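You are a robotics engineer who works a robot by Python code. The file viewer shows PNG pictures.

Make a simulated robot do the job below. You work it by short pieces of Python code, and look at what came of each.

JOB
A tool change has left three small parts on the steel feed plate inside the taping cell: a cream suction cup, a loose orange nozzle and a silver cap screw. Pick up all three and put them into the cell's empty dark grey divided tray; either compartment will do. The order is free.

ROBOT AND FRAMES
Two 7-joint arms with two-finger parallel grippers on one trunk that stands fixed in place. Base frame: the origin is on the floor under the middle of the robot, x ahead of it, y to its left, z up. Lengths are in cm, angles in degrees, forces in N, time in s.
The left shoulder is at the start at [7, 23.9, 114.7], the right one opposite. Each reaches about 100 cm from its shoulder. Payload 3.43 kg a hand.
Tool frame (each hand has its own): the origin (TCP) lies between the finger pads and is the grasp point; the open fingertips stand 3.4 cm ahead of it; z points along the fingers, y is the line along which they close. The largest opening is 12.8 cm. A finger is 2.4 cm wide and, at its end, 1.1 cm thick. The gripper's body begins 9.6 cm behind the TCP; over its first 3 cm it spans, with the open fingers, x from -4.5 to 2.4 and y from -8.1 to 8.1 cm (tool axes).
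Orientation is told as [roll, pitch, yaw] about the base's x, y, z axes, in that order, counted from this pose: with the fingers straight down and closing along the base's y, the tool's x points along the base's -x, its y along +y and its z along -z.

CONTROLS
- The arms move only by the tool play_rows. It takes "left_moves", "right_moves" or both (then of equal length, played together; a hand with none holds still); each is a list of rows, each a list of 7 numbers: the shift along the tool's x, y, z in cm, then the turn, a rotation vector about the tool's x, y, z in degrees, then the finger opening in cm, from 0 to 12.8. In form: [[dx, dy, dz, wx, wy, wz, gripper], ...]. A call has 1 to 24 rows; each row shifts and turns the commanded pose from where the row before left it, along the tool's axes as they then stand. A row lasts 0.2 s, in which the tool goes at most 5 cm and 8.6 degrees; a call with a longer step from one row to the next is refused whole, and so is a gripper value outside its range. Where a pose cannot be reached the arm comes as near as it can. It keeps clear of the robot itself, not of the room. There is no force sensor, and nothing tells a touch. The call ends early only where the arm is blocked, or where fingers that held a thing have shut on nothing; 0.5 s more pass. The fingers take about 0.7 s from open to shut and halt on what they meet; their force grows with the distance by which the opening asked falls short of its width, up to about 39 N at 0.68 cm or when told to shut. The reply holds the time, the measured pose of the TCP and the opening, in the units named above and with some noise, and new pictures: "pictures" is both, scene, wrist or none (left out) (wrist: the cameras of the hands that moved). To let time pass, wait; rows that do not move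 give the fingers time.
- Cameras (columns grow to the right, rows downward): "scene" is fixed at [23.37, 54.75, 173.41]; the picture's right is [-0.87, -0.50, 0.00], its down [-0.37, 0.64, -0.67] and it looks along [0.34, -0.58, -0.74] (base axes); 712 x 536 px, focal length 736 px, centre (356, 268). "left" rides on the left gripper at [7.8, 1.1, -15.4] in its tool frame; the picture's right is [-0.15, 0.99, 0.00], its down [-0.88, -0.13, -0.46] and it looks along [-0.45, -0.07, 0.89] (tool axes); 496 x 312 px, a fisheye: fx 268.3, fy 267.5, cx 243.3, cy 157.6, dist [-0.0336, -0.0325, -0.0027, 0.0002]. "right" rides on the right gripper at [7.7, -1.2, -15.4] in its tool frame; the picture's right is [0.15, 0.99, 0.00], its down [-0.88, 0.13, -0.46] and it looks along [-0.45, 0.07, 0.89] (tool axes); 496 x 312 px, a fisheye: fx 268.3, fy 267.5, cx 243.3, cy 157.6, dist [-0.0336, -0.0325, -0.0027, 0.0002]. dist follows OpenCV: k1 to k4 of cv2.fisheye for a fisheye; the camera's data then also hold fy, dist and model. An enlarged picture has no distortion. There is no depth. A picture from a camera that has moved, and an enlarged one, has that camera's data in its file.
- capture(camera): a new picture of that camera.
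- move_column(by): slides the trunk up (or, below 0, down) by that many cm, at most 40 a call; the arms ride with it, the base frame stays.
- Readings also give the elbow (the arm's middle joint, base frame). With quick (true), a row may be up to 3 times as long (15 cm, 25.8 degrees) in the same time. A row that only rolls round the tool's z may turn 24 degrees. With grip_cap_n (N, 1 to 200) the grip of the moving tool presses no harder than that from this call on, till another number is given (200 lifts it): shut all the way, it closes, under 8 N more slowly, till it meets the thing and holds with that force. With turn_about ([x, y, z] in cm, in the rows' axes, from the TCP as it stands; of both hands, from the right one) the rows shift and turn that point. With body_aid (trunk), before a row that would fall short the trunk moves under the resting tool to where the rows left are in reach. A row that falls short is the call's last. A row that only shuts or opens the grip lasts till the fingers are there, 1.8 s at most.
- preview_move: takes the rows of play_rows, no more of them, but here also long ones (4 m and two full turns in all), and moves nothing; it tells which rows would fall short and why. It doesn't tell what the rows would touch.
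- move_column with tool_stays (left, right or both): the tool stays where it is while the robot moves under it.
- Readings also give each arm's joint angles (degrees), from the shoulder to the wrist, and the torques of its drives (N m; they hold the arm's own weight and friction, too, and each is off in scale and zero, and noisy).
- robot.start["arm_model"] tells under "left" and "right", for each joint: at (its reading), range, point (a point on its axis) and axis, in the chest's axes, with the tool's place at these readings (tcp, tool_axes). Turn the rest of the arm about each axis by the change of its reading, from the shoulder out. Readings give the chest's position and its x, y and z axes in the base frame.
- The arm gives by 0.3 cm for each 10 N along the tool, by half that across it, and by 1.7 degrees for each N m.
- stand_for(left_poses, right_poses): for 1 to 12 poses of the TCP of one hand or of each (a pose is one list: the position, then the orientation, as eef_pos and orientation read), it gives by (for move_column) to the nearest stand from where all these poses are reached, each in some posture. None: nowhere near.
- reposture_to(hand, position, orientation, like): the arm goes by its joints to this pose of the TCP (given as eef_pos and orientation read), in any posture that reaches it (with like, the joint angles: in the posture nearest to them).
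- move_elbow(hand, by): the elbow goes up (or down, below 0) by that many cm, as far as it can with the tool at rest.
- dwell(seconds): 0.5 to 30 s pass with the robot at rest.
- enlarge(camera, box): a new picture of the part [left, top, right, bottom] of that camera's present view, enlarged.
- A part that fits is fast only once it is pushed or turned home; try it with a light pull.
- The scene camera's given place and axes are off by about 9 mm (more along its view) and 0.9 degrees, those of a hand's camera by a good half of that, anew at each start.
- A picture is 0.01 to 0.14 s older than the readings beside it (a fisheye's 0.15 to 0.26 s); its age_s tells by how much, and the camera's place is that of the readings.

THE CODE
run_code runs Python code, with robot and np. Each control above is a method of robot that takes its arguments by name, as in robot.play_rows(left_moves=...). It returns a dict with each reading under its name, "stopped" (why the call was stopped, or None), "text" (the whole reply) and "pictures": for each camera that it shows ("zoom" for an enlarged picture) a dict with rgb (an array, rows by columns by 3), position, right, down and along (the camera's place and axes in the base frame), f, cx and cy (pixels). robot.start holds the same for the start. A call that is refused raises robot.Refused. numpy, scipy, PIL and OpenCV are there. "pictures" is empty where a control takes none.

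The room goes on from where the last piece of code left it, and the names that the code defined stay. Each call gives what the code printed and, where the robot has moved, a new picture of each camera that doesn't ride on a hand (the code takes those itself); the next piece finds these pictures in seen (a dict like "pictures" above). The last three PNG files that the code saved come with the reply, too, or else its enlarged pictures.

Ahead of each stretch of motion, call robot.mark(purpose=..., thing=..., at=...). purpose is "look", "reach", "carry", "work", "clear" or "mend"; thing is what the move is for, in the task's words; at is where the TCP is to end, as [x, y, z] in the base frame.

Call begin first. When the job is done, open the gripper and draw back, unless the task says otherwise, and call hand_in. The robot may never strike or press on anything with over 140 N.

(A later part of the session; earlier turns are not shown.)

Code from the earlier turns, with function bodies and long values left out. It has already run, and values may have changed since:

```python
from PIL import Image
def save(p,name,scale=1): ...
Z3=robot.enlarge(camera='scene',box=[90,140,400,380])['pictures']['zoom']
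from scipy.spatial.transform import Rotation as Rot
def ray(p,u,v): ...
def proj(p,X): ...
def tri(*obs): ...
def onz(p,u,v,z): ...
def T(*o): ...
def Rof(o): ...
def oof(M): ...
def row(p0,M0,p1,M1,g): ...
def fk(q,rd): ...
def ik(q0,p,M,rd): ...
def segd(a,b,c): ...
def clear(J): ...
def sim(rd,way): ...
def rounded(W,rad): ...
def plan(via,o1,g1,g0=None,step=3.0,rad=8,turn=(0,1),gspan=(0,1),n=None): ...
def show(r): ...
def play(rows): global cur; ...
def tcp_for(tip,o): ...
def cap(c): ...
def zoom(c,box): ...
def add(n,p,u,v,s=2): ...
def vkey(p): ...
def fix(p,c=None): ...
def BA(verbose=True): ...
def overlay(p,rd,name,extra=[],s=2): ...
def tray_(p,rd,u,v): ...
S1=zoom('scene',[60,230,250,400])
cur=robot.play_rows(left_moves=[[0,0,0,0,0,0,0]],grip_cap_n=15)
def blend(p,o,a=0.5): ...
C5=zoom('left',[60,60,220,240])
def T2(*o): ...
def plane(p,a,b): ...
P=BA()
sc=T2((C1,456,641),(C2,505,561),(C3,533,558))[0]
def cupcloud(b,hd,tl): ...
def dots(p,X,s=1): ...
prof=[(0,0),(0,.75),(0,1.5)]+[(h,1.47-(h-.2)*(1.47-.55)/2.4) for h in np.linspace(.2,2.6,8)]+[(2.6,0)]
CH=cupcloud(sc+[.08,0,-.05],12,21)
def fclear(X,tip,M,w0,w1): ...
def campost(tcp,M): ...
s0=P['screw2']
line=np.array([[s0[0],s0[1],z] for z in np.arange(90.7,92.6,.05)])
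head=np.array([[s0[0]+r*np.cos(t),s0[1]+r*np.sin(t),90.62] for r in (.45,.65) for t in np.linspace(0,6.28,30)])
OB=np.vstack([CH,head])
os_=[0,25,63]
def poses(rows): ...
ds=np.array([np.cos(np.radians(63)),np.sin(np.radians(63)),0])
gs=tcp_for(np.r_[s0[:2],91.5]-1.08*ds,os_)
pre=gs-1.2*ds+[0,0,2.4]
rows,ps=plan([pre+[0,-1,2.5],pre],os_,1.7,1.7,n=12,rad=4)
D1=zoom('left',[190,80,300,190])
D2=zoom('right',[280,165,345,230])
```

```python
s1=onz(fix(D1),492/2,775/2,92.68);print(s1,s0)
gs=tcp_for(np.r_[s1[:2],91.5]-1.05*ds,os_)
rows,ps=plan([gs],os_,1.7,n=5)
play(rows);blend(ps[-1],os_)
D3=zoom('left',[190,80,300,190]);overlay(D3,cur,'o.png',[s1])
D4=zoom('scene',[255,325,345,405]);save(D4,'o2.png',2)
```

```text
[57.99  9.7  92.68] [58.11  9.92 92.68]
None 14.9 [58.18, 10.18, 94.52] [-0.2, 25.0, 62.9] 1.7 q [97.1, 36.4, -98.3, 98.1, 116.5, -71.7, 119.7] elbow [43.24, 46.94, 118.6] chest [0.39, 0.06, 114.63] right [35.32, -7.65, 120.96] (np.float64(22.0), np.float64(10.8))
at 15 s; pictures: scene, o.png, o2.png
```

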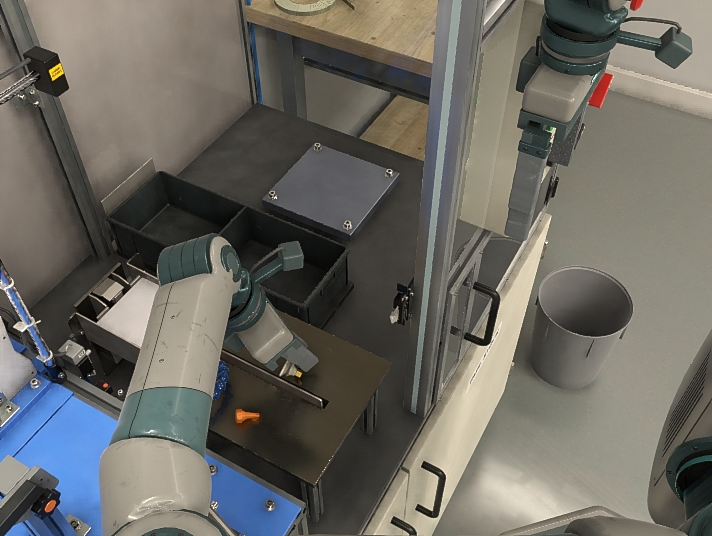

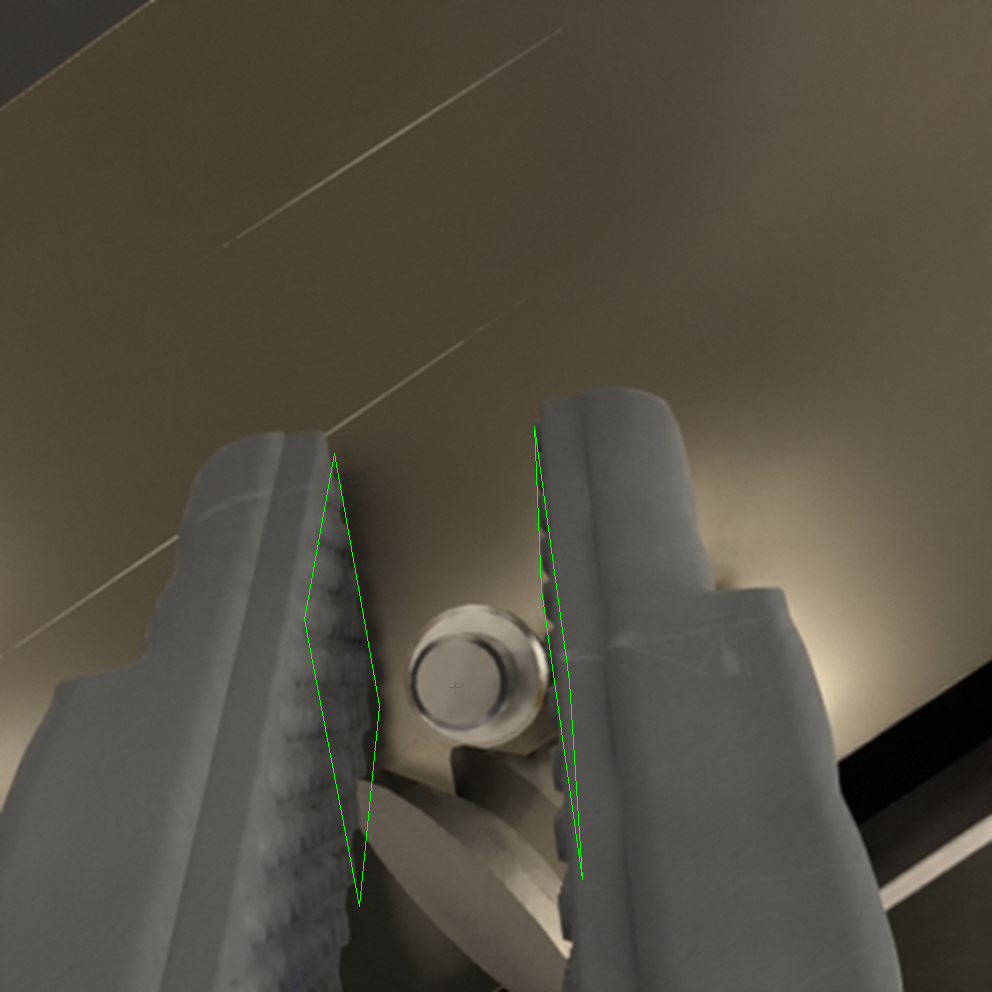

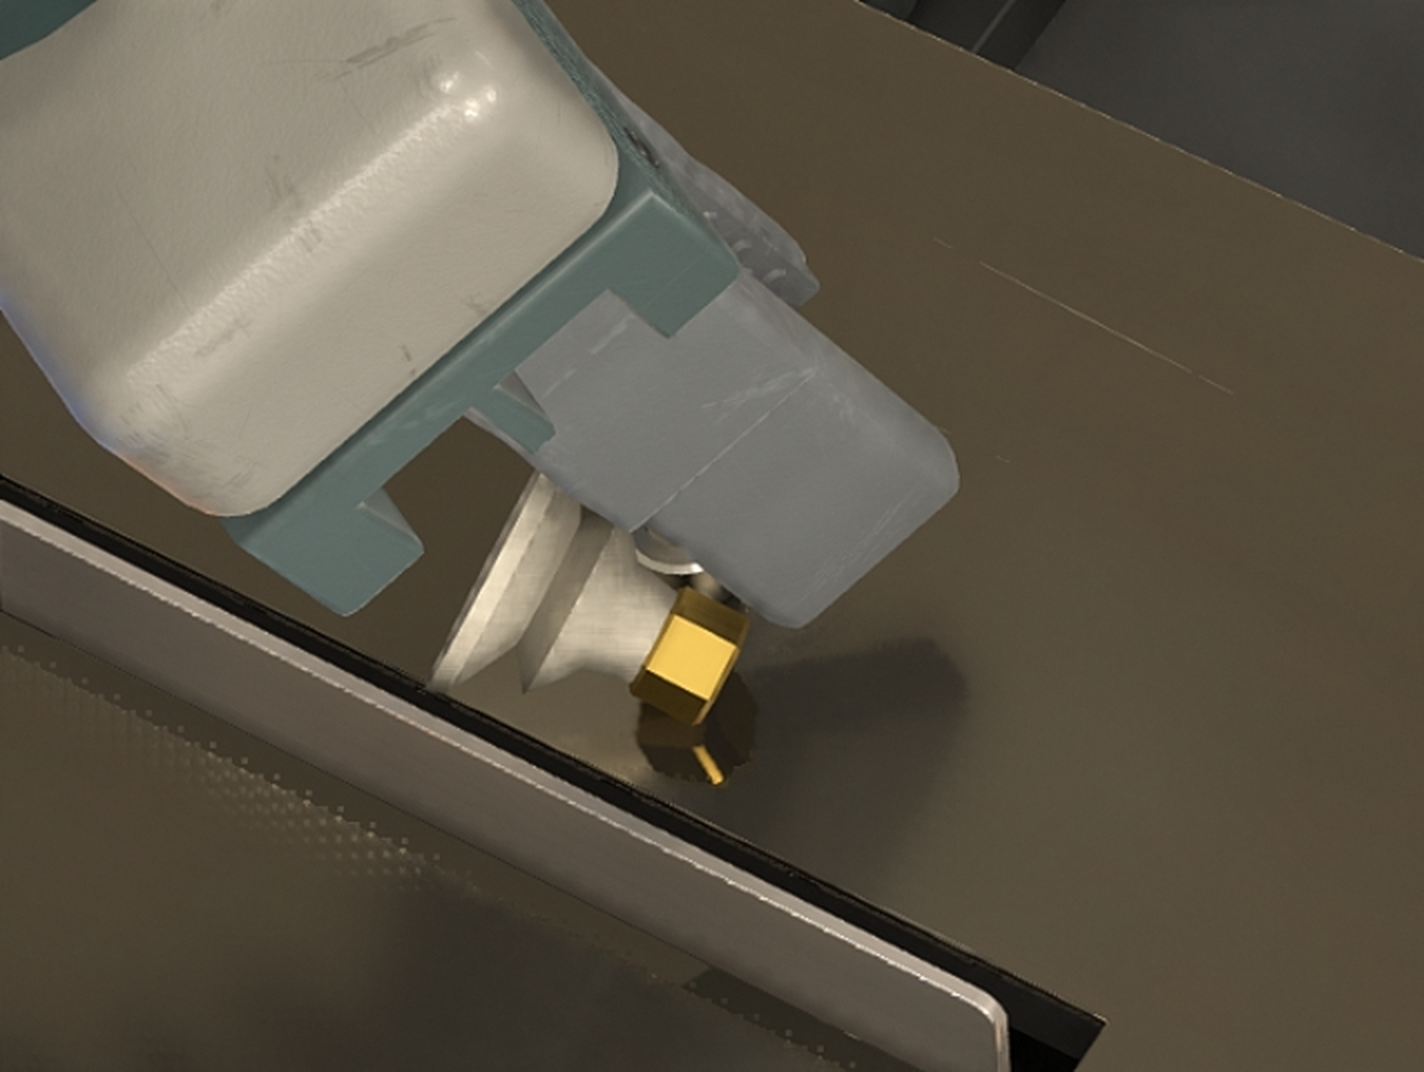

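```python
M=Rof(cur['left_orientation']);p=np.array(cur['left_eef_pos']);gs=p+0.1*ds
cur=robot.play_rows(left_moves=[row(p,M,gs,M,0.)],grip_cap_n=15);show(cur);blend(gs,os_)
D3=zoom('left',[190,80,300,190]);save(D3,'o.png',2)
```

```text
None 15.9 [58.25, 10.18, 94.48] [-0.1, 25.0, 63.0] 0.74 q [97.1, 36.4, -98.2, 97.8, 116.6, -71.9, 119.4] elbow [43.24, 46.94, 118.6] chest [0.39, 0.06, 114.63] right [35.33, -7.65, 120.96] (np.float64(22.2), np.float64(10.8))
at 16 s; pictures: scene, o.png
```

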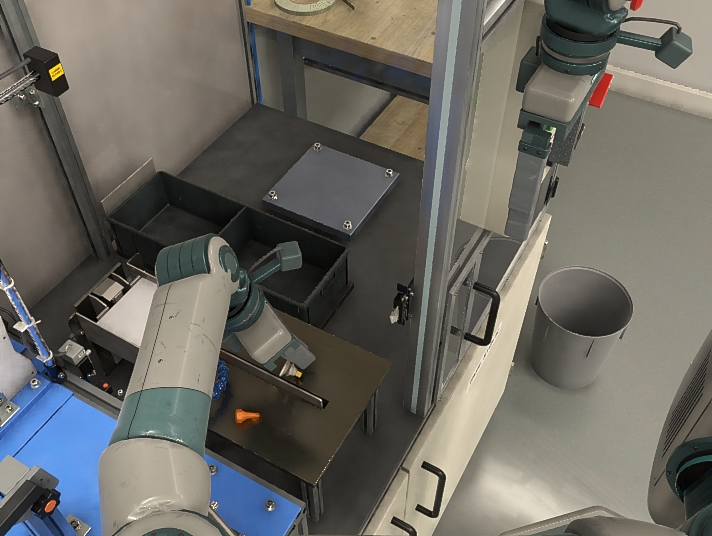

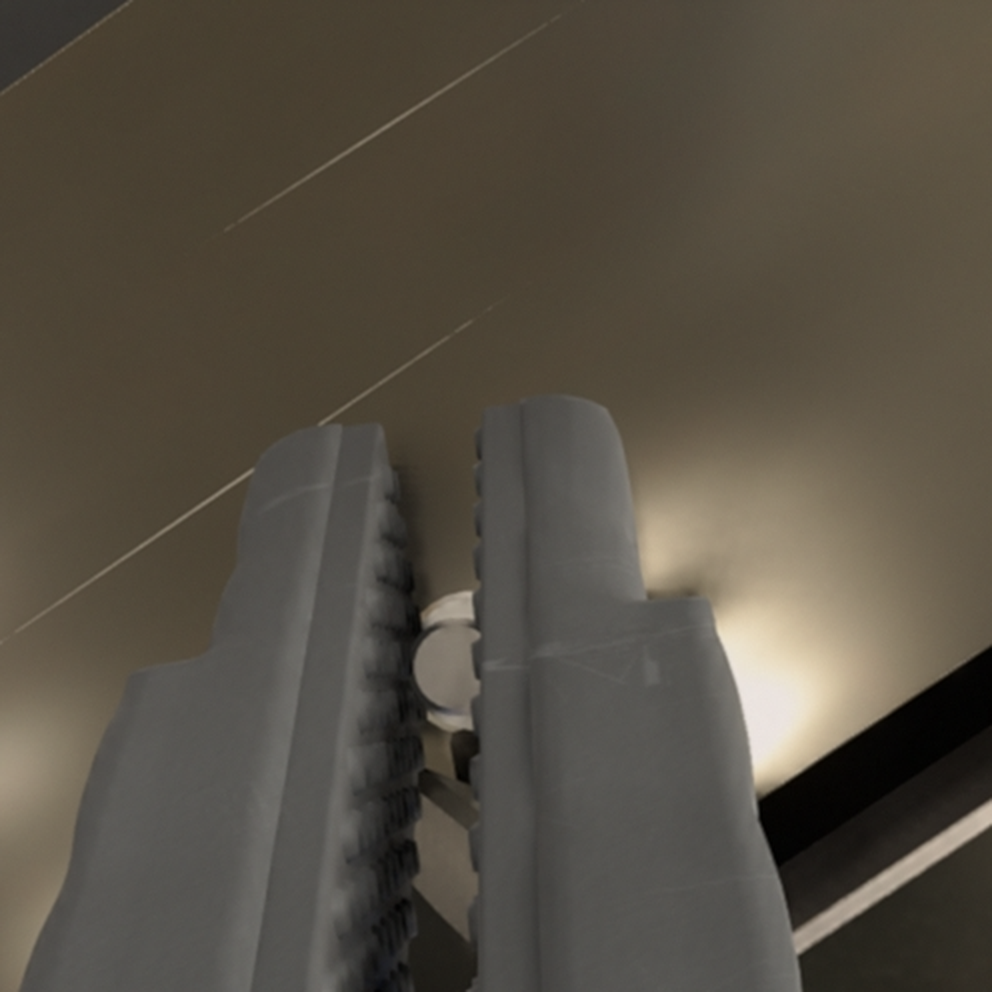

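```python
print([onz(fix(Z3),250,314,z) for z in (90,92,94,96)])
ots=[0,25,75]
rows,ps=plan([gs-2.5*ds+[0,0,3.0],[71,-11.3,97.5],[71.3,-11.5,88]],ots,0,step=2.6,rad=6,turn=(.1,.8))
print(ps[:5],len(rows),min(campost(*a) for a in poses(rows)));pv=robot.preview_move(left_moves=rows)['text'];print(pv)
assert pv=='every row is in reach'
robot.mark(purpose='carry',thing='silver cap screw',at=[71.3,-11.5,80.8])
play(rows);blend(ps[-1],ots)
L3=cap('left');save(L3,'l.png',2)
D5=zoom('left',[190,80,300,190]);save(D5,'o.png',2)
```

```text
[array([79.57,  4.32, 90.  ]), array([78.23,  5.53, 92.  ]), array([76.88,  6.74, 94.  ]), array([75.53,  7.95, 96.  ])]
[[58.    9.73 95.14]
 [57.75  8.64 96.28]
 [58.45  6.53 97.19]
 [59.67  4.45 97.5 ]
 [61.06  2.46 97.54]] 16 7.469784899674654
every row is in reach
None 20.5 [71.22, -11.5, 87.91] [0.0, 25.1, 75.0] 0.74 q [89.5, 2.0, -99.1, 53.4, 116.5, -68.2, 120.6] elbow [49.81, 22.36, 114.13] chest [0.43, -0.02, 114.88] right [35.38, -7.7, 120.85] (np.float64(19.5), np.float64(14.6))
at 21 s; pictures: scene, l.png, o.png
```

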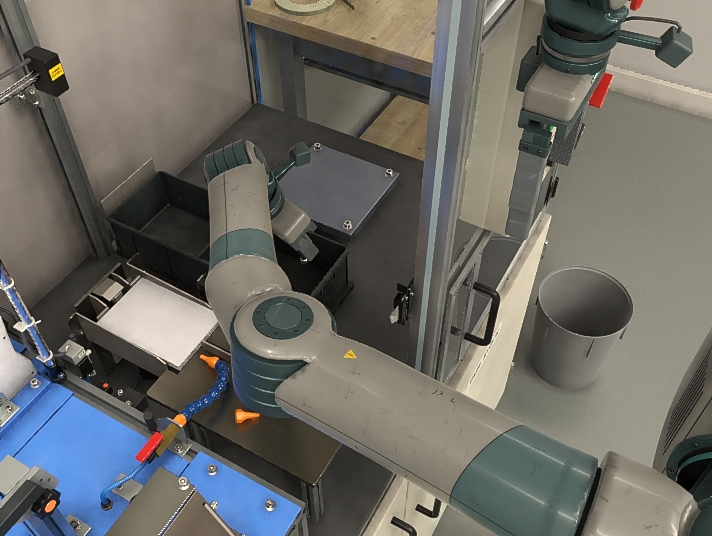

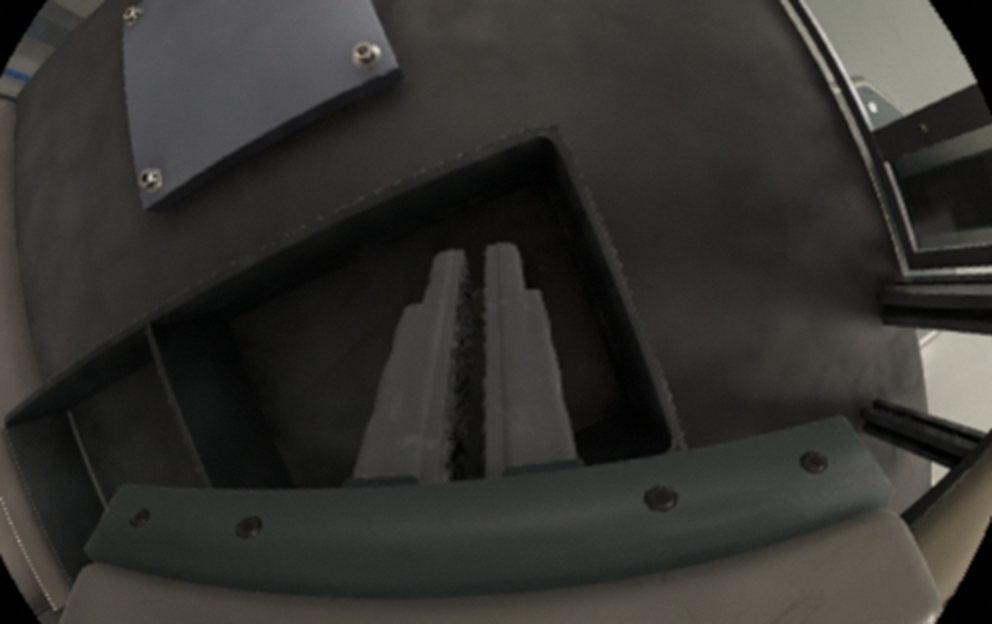

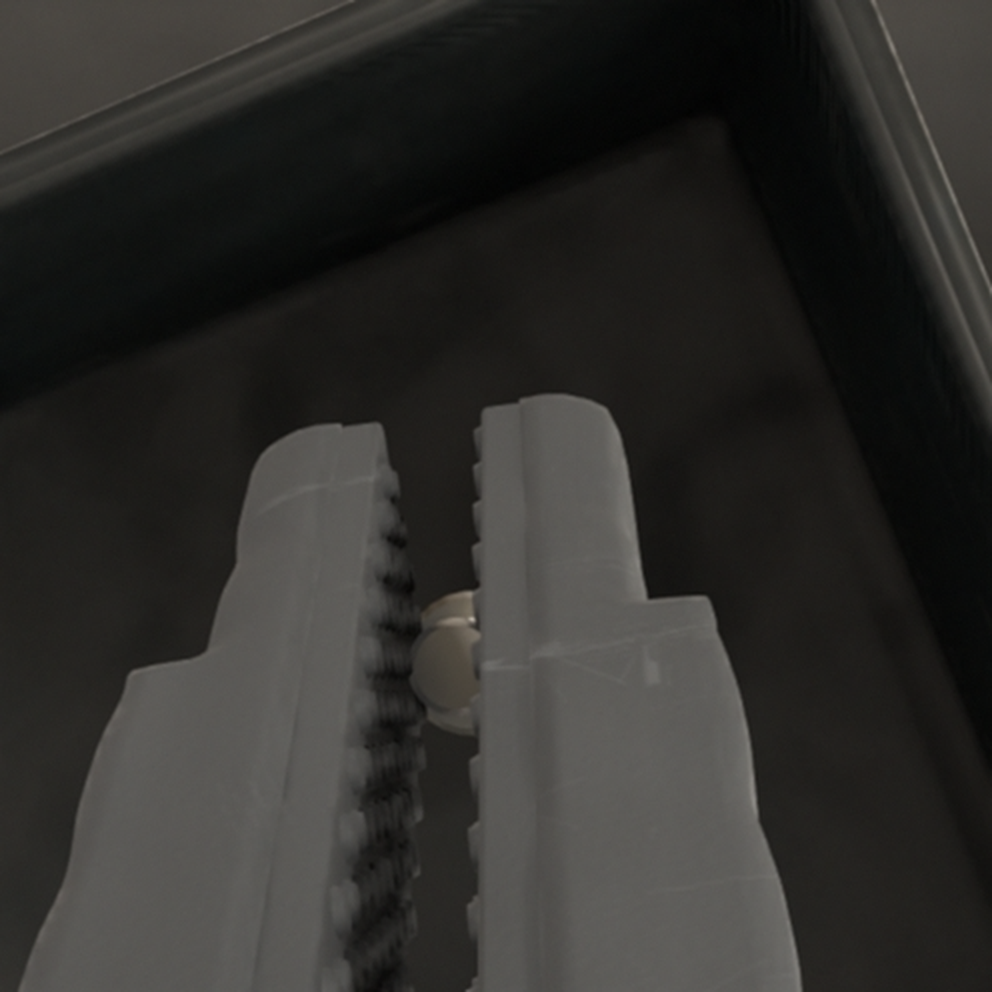

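```python
E1=zoom('left',[20,60,170,250])
def bright(p,n,g=.55):
    im=(np.clip((p['rgb']/255.)**g,0,1)*255).astype(np.uint8);Image.fromarray(im).resize((im.shape[1]*2,im.shape[0]*2),Image.LANCZOS).save(n)
bright(E1,'z1.png')
print(T((Z3,371,221),(C5,607/2,660/2),(S1,1315/2,58/2),(L3,229/2,318/2)))
print(onz(fix(D5),720/2,115/2,76),onz(fix(L3),560/2,125/2,83.66),onz(fix(L3),365/2,53/2,77.26))
print([2*proj(fix(E1),[86.61,-17.12,z]) for z in (75.5,76,76.5)],2*proj(fix(E1),P['gb4']))
E2=zoom('right',[280,165,345,230]);save(E2,'z2.png',2)
```

```text
(array([ 86.76, -17.31,  75.77]), [0.08, 0.12, 0.13, 0.1])
[ 66.33 -17.15  76.  ] [ 65.56 -17.64  83.66] [ 72.54 -28.35  77.26]
[array([749.98, 522.39]), array([741.48, 522.96]), array([732.69, 523.56])] [521.34 241.02]
at 21 s; pictures: z1.png, z2.png
```

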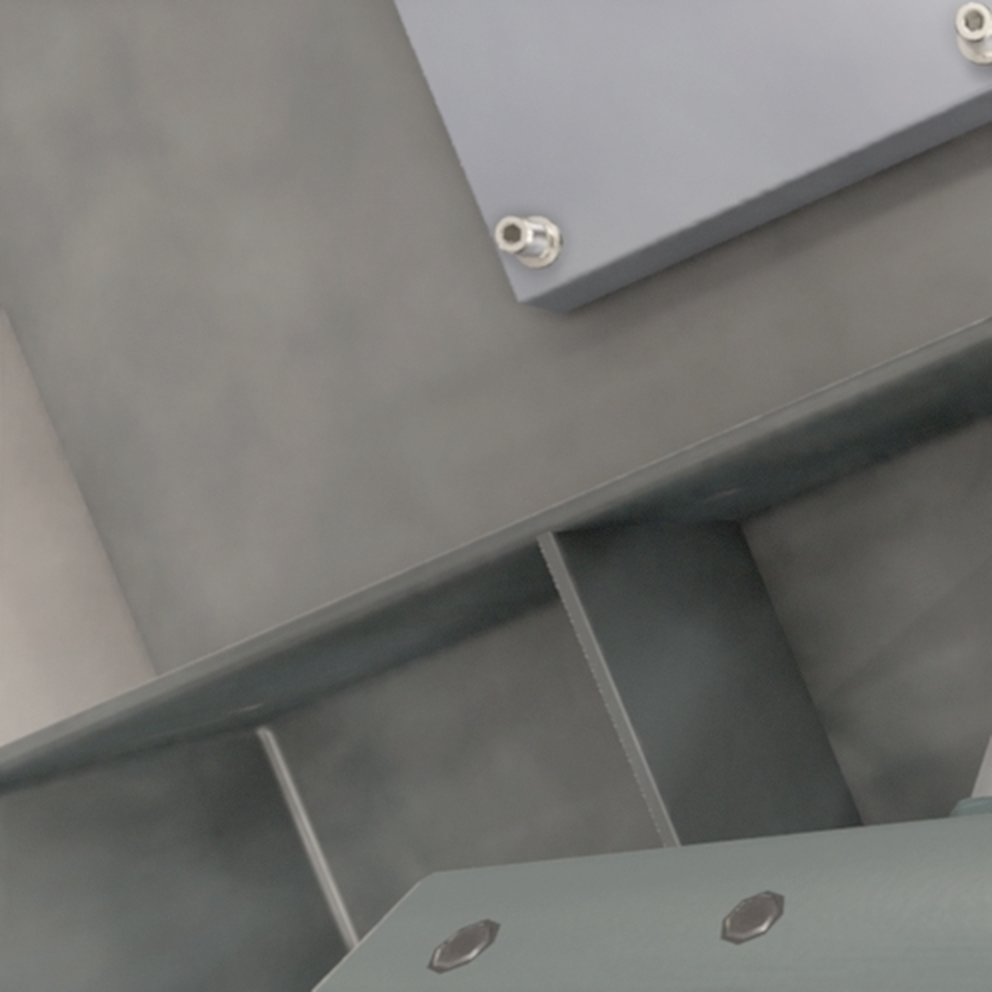

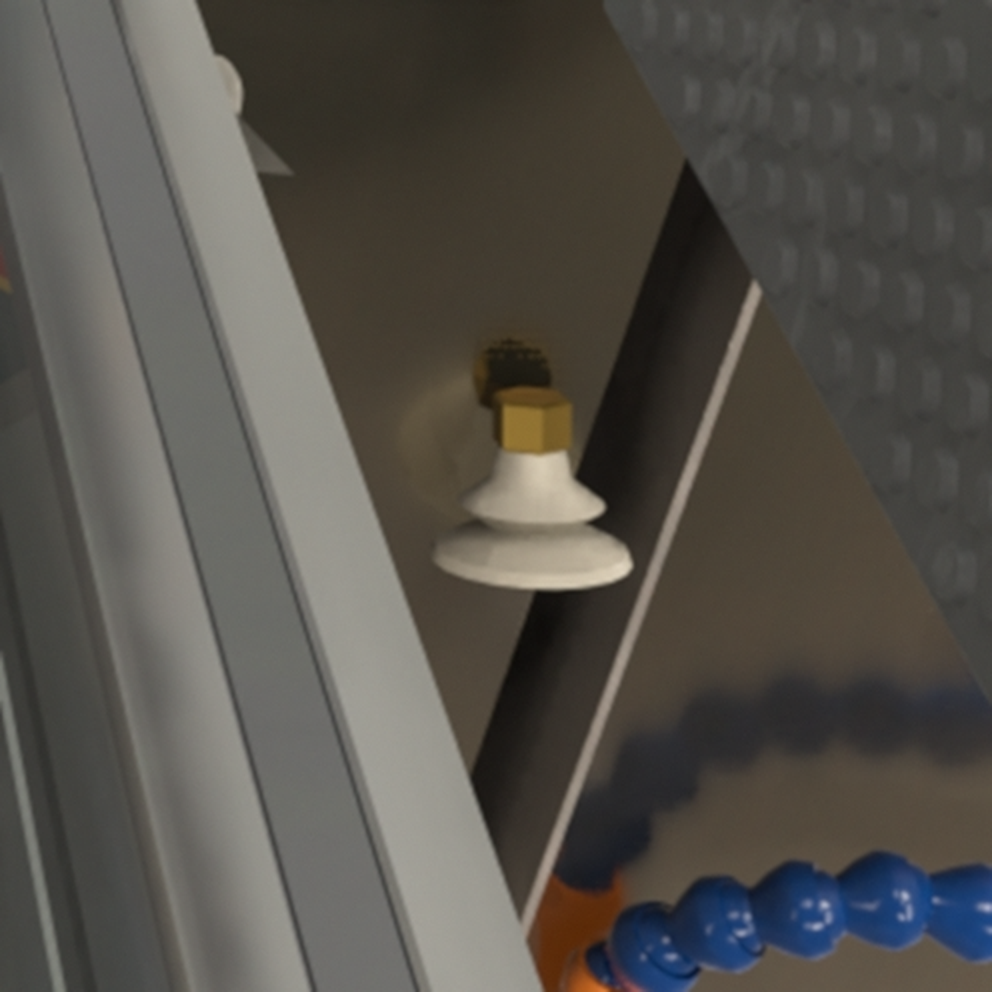

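```python
tg=[71.0,-11.8,80.65]
rows,ps=plan([tg],ots,0,step=2)
pv=robot.preview_move(left_moves=rows)['text'];assert pv=='every row is in reach',pv
play(rows)
assert cur['stopped'] is None and np.linalg.norm(np.array(cur['left_eef_pos'])-tg)<.6
robot.mark(purpose='clear',thing='silver cap screw',at=[70.5,-11,94])
play([[0,0,0,0,0,0,2.0]]);blend(tg,ots)
D5=zoom('left',[190,80,300,190]);bright(D5,'o.png')
```

```text
None 22.2 [71.21, -11.9, 80.73] [0.0, 25.1, 75.0] 0.74 q [83.7, 0.2, -101.1, 49.4, 115.1, -64.3, 117.0] elbow [49.33, 20.8, 109.79] chest [0.45, -0.16, 114.91] right [35.37, -7.72, 120.85] (np.float64(18.7), np.float64(14.4))
None 22.7 [71.16, -11.85, 80.69] [0.1, 25.1, 75.1] 2.01 q [83.7, 0.3, -101.1, 49.6, 115.1, -64.3, 117.1] elbow [49.33, 20.8, 109.79] chest [0.45, -0.15, 114.91] right [35.38, -7.71, 120.85] (np.float64(18.7), np.float64(14.4))
at 23 s; pictures: scene, o.png
```

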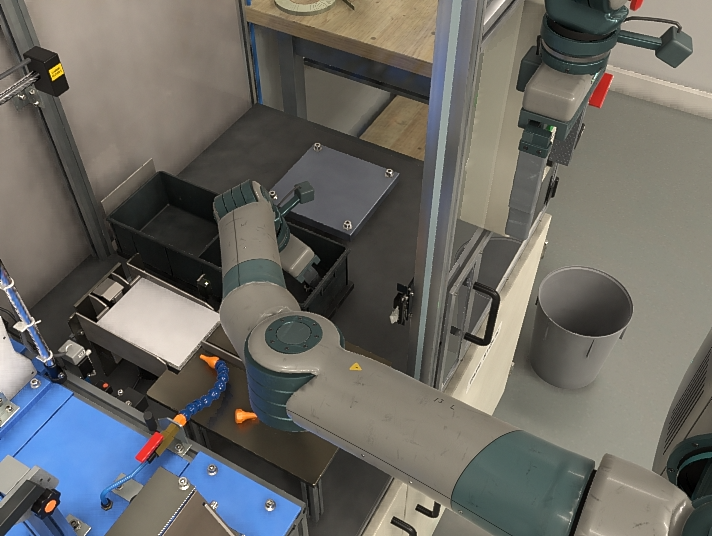

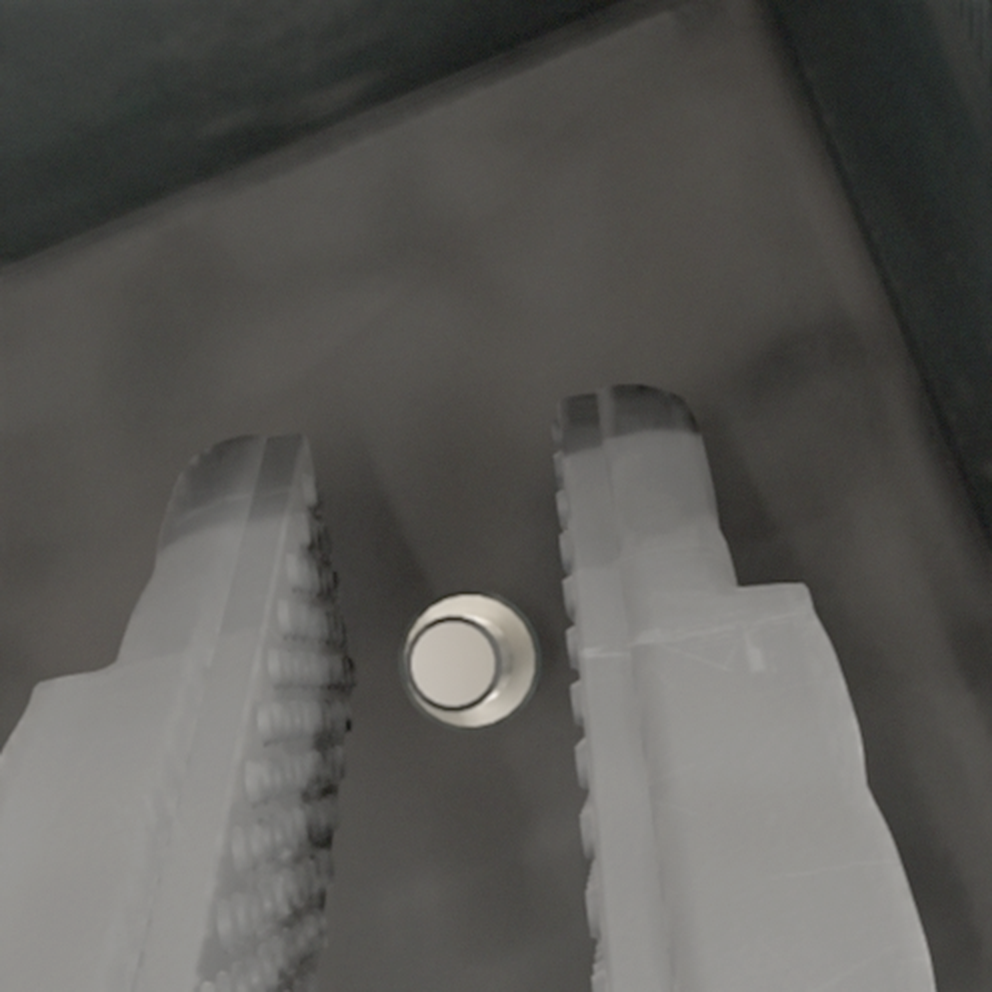

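```python
on=[0,0,43];dn=np.array([np.cos(np.radians(43)),np.sin(np.radians(43)),0])
gn=tcp_for([59.85,20.2,89.88],on);pre=gn+[0,0,3.3]
rows,ps=plan([[70.8,-11.6,99],[59.9,20,100],pre],on,3.3,2.0,step=3.6,rad=7,turn=(.15,.85),gspan=(.2,.6))
print(ps,min(campost(*a) for a in poses(rows)));pv=robot.preview_move(left_moves=rows)['text'];assert pv=='every row is in reach',pv
robot.mark(purpose='reach',thing='loose orange nozzle',at=gn.tolist())
play(rows);blend(ps[-1],on)
F1=zoom('left',[175,65,305,195]);overlay(F1,cur,'o.png',[P['noz tip'],[60.5,20.82,90.7],[59.85,20.2,90.6]])
F2=zoom('scene',[215,375,305,455]);overlay(F2,cur,'o2.png',[P['noz tip']])
```

```text
[[ 71.06 -11.81  81.81]
 [ 71.03 -11.78  84.09]
 [ 70.98 -11.74  87.51]
 [ 70.92 -11.7   90.94]
 [ 70.79 -11.43  94.34]
 [ 70.25  -9.95  97.32]
 [ 69.26  -7.13  98.91]
 [ 68.15  -3.92  99.24]
 [ 67.03  -0.68  99.35]
 [ 65.92   2.55  99.45]
 [ 64.8    5.78  99.55]
 [ 63.69   9.02  99.65]
 [ 62.57  12.25  99.75]
 [ 61.46  15.49  99.78]
 [ 60.36  18.67  99.24]
 [ 59.87  20.12  97.72]
 [ 59.85  20.2   96.58]] 7.862287956105298
None 27.3 [59.85, 20.2, 96.55] [0.0, 0.1, 42.9] 3.42 q [108.1, 38.5, -107.0, 103.7, 102.3, -81.4, 105.2] elbow [41.05, 48.08, 124.7] chest [0.31, 0.01, 114.68] right [35.4, -7.74, 120.95] (np.float64(23.4), np.float64(16.1))
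at 27 s; pictures: scene, o.png, o2.png
```

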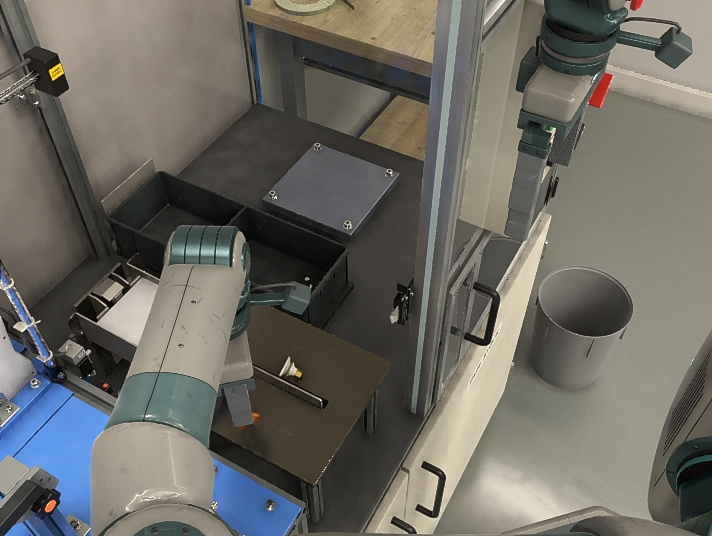

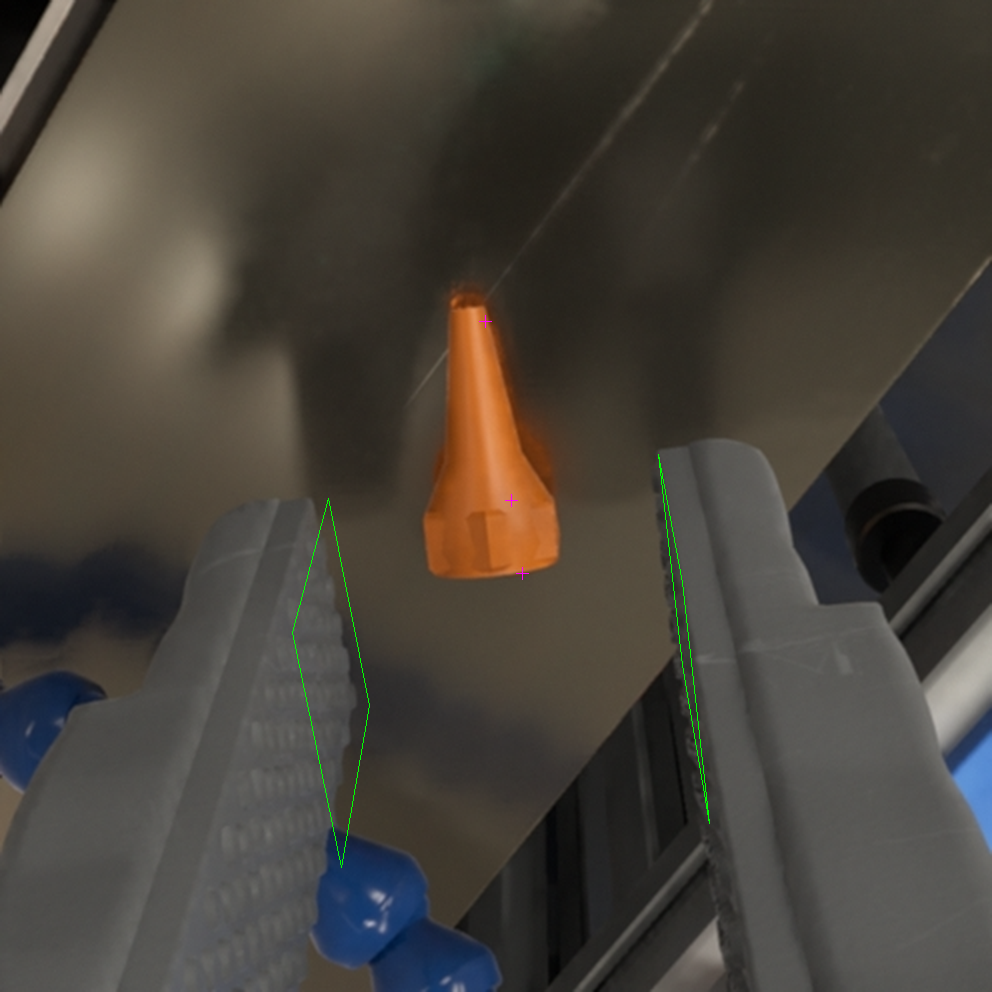

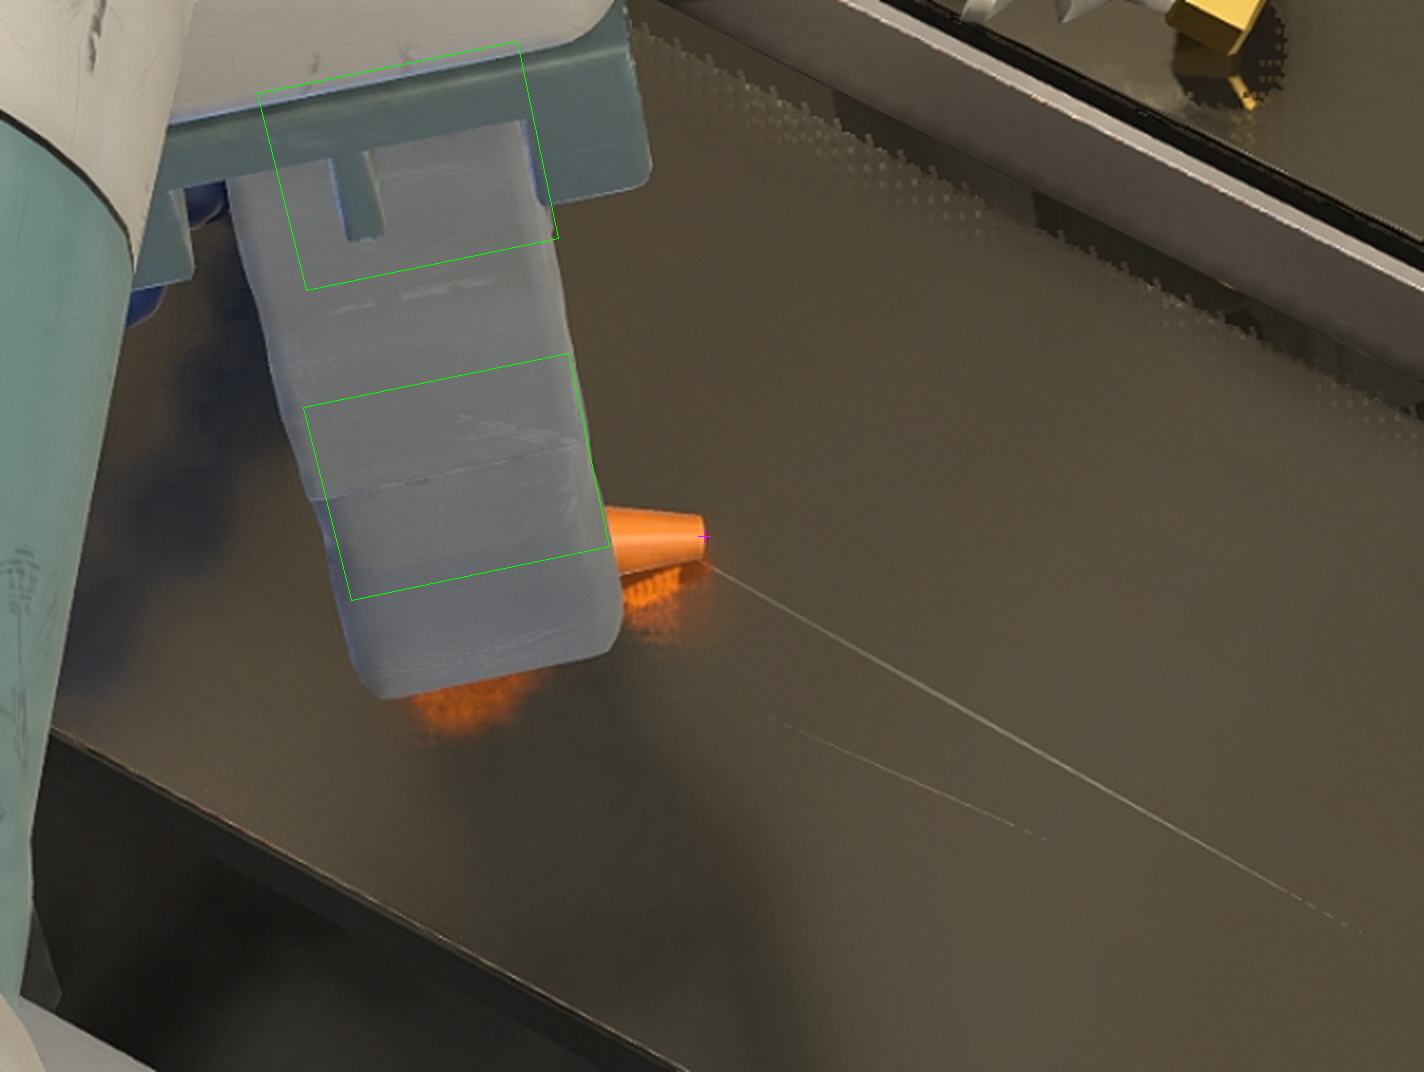

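```python
a=onz(fix(F1),(468+8)/2,305/2,90.1);b=onz(fix(F1),(493+8)/2,570/2,90.7);print(a,b,np.degrees(np.arctan2(*(b-a)[1::-1])))
on=[0,0,41];dn=(b-a)*[1,1,0];dn/=np.linalg.norm(dn)
c=b-0.8*dn;gn=tcp_for([c[0],c[1],89.88],on);print(gn)
rows,ps=plan([gn],on,3.3,n=5)
play(rows);blend(ps[-1],on)
F3=zoom('left',[175,80,305,210]);overlay(F3,cur,'o.png',[a,b]);bright(F3,'o2.png',.7)
```

```text
[58.29 18.62 90.1 ] [60.61 20.58 90.7 ] 40.244803249590134
[60.   20.06 93.28]
None 28.9 [59.97, 20.0, 93.33] [0.0, -0.2, 41.0] 3.42 q [105.2, 38.3, -107.8, 104.0, 99.3, -79.4, 104.1] elbow [41.77, 47.73, 122.93] chest [0.31, 0.01, 114.68] right [35.39, -7.74, 120.95] (np.float64(23.3), np.float64(13.5))
at 29 s; pictures: scene, o.png, o2.png
```

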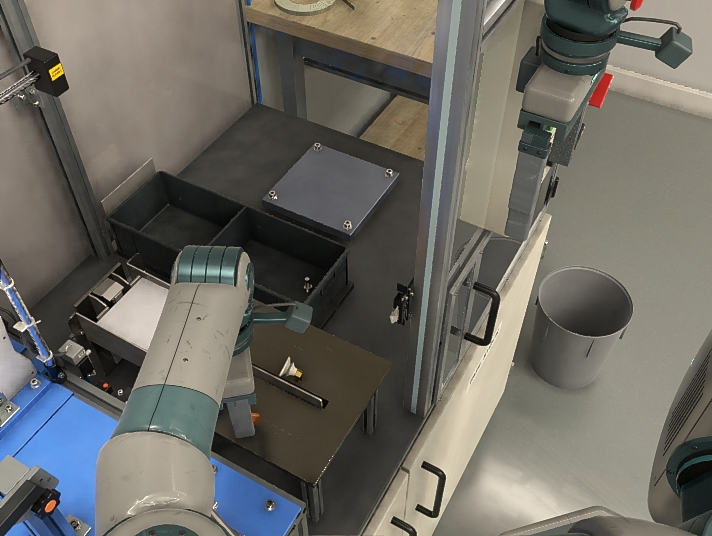

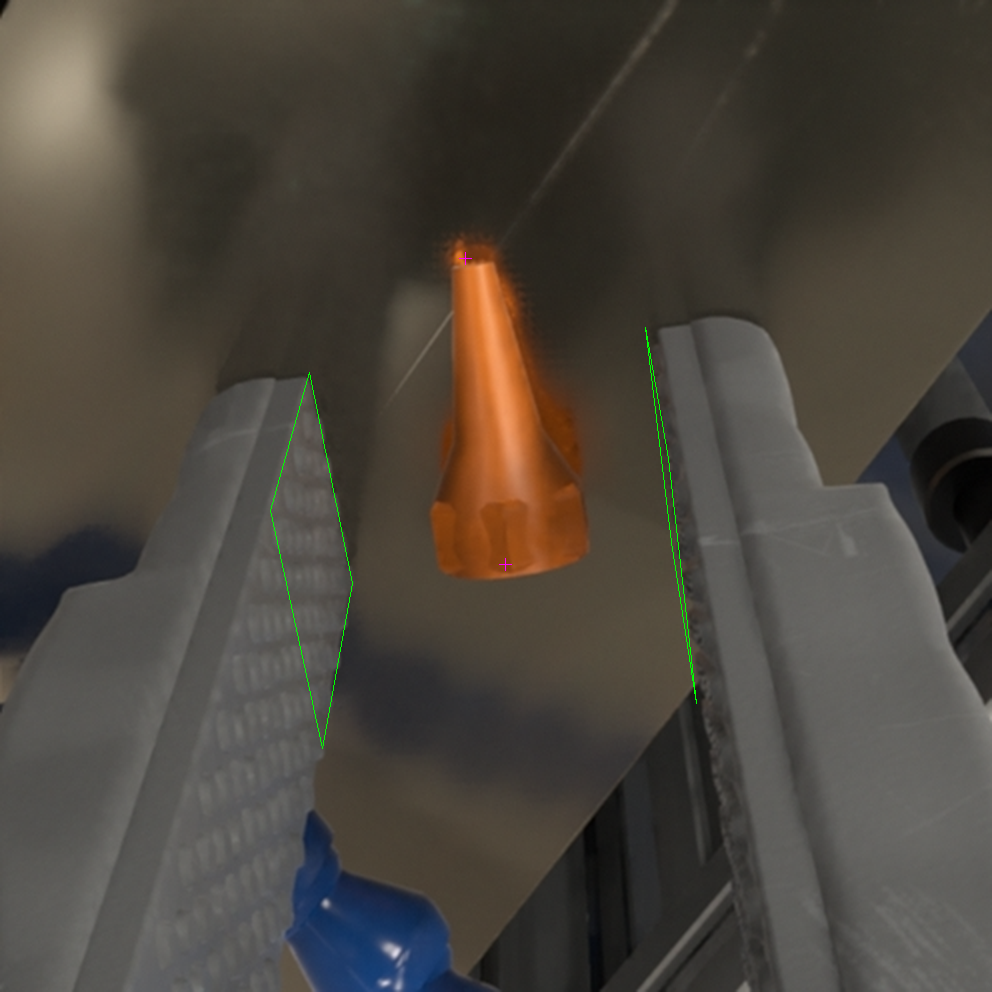

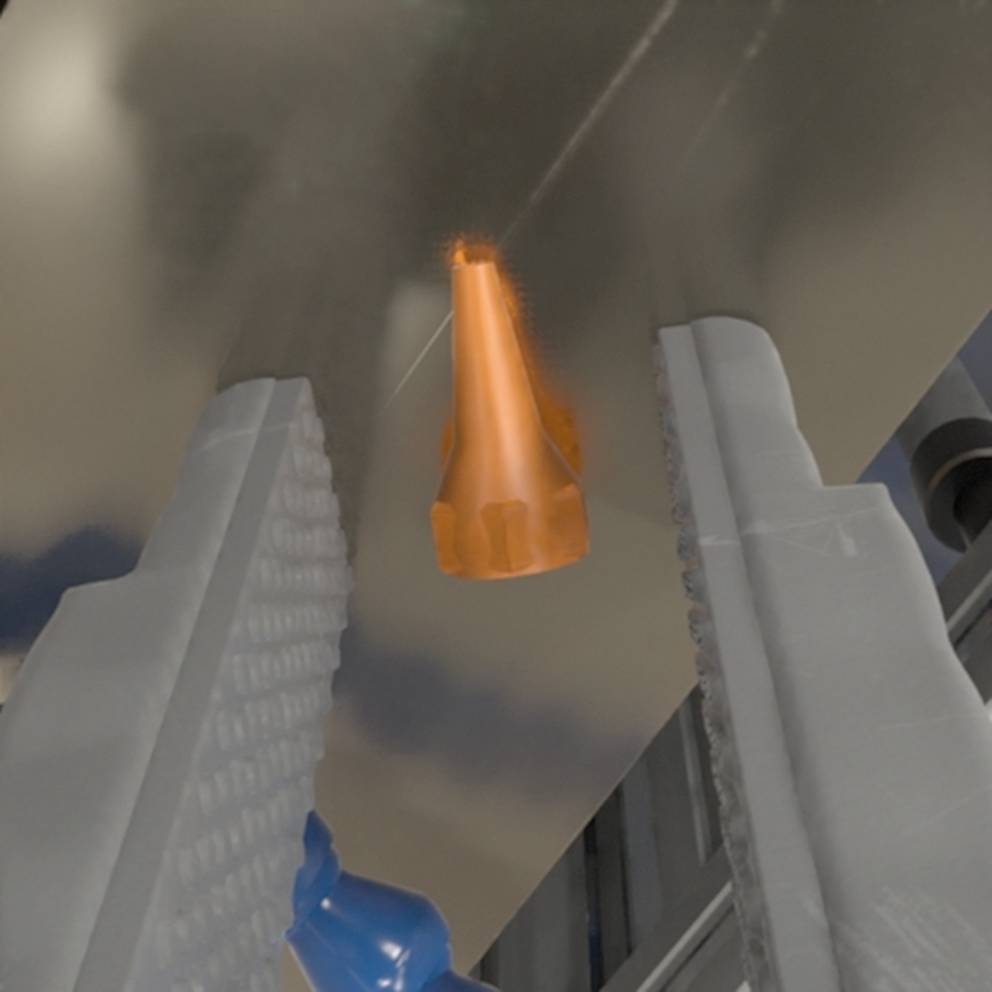

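```python
p=np.array(cur['left_eef_pos'])
cur=robot.play_rows(left_moves=[[0,0,0,0,0,0,0]],grip_cap_n=14);show(cur);blend(p,on,.7)
F4=zoom('left',[175,80,305,210]);bright(F4,'o2.png',.7)
otn=[0,-8,25]
sim(cur,[([60,20,100],on),([72.5,-8.8,99],otn),([72.5,-8.8,79.7],otn)])
```

```text
None 30.9 [60.1, 20.06, 93.36] [0.2, 0.1, 41.0] 1.62 q [105.0, 38.2, -107.7, 103.6, 99.6, -79.4, 103.7] elbow [41.75, 47.86, 122.89] chest [0.31, 0.01, 114.68] right [35.4, -7.74, 120.95] (np.float64(23.4), np.float64(13.4))
[ 60.  20. 100.] [ 0.  0. 41.] q [ 110.   38. -105.  101.  105.  -84.  102.] e 0.0 elbow [ 41.  48. 126.] wrist [ 60.  20. 124.] (np.float64(23.7), np.float64(18.4))
[72.5 -8.8 99. ] [ 0. -8. 25.] q [ 103.   -6. -103.   52.  101.  -85.   82.] e 0.01 elbow [ 48.  16. 123.] wrist [ 70. -10. 122.] (np.float64(13.1), np.float64(23.9))
[72.5 -8.8 79.7] [ 0. -8. 25.] q [  88.   -8. -110.   50.   93.  -72.   84.] e 0.0 elbow [ 49.  15. 112.] wrist [ 70. -10. 103.] (np.float64(12.8), np.float64(19.9))
at 31 s; pictures: scene, o2.png
```

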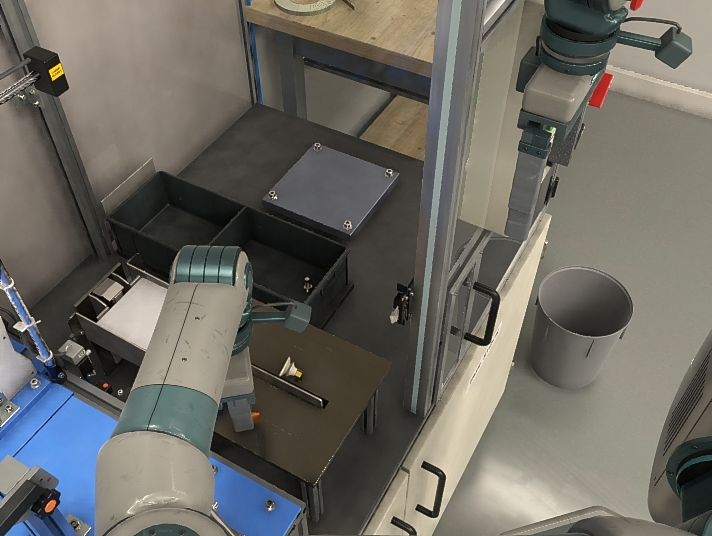

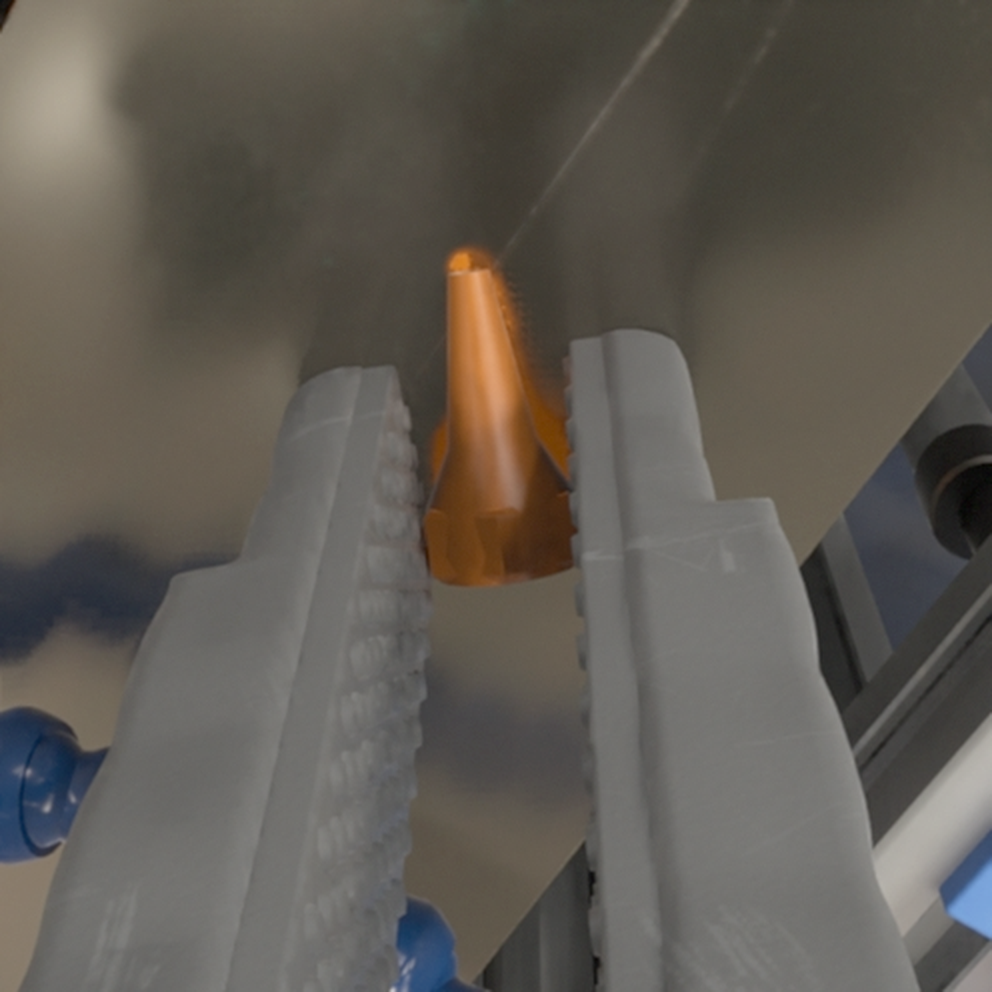

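```python
tn=[71.8,-8.8,79.6]
robot.mark(purpose='carry',thing='loose orange nozzle',at=tn)
rows,ps=plan([[60,20,98.6],[61.5,15.5,98.8]],on,0,step=2.6,rad=4)
play(rows);blend(ps[-1],on)
F5=zoom('left',[175,80,305,210]);bright(F5,'o2.png',.7)
sim(cur,[([71.8,-8.8,98],on),(tn,on)])
```

```text
None 32.6 [61.52, 15.52, 98.8] [0.3, 0.1, 41.0] 1.62 q [108.3, 32.0, -104.8, 98.2, 104.7, -83.3, 104.4] elbow [43.34, 43.99, 125.97] chest [0.32, -0.02, 114.73] right [35.39, -7.76, 120.95] (np.float64(20.8), np.float64(18.5))
[71.8 -8.8 98. ] [ 0.  0. 41.] q [ 101.   -7. -102.   47.  107.  -88.   93.] e 0.01 elbow [ 49.  16. 122.] wrist [ 72.  -9. 122.] (np.float64(13.5), np.float64(23.4))
[71.8 -8.8 79.6] [ 0.  0. 41.] q [  87.   -8. -108.   44.  101.  -75.   92.] e 0.0 elbow [ 49.  15. 111.] wrist [ 72.  -9. 103.] (np.float64(13.0), np.float64(20.1))
at 33 s; pictures: scene, o2.png
```

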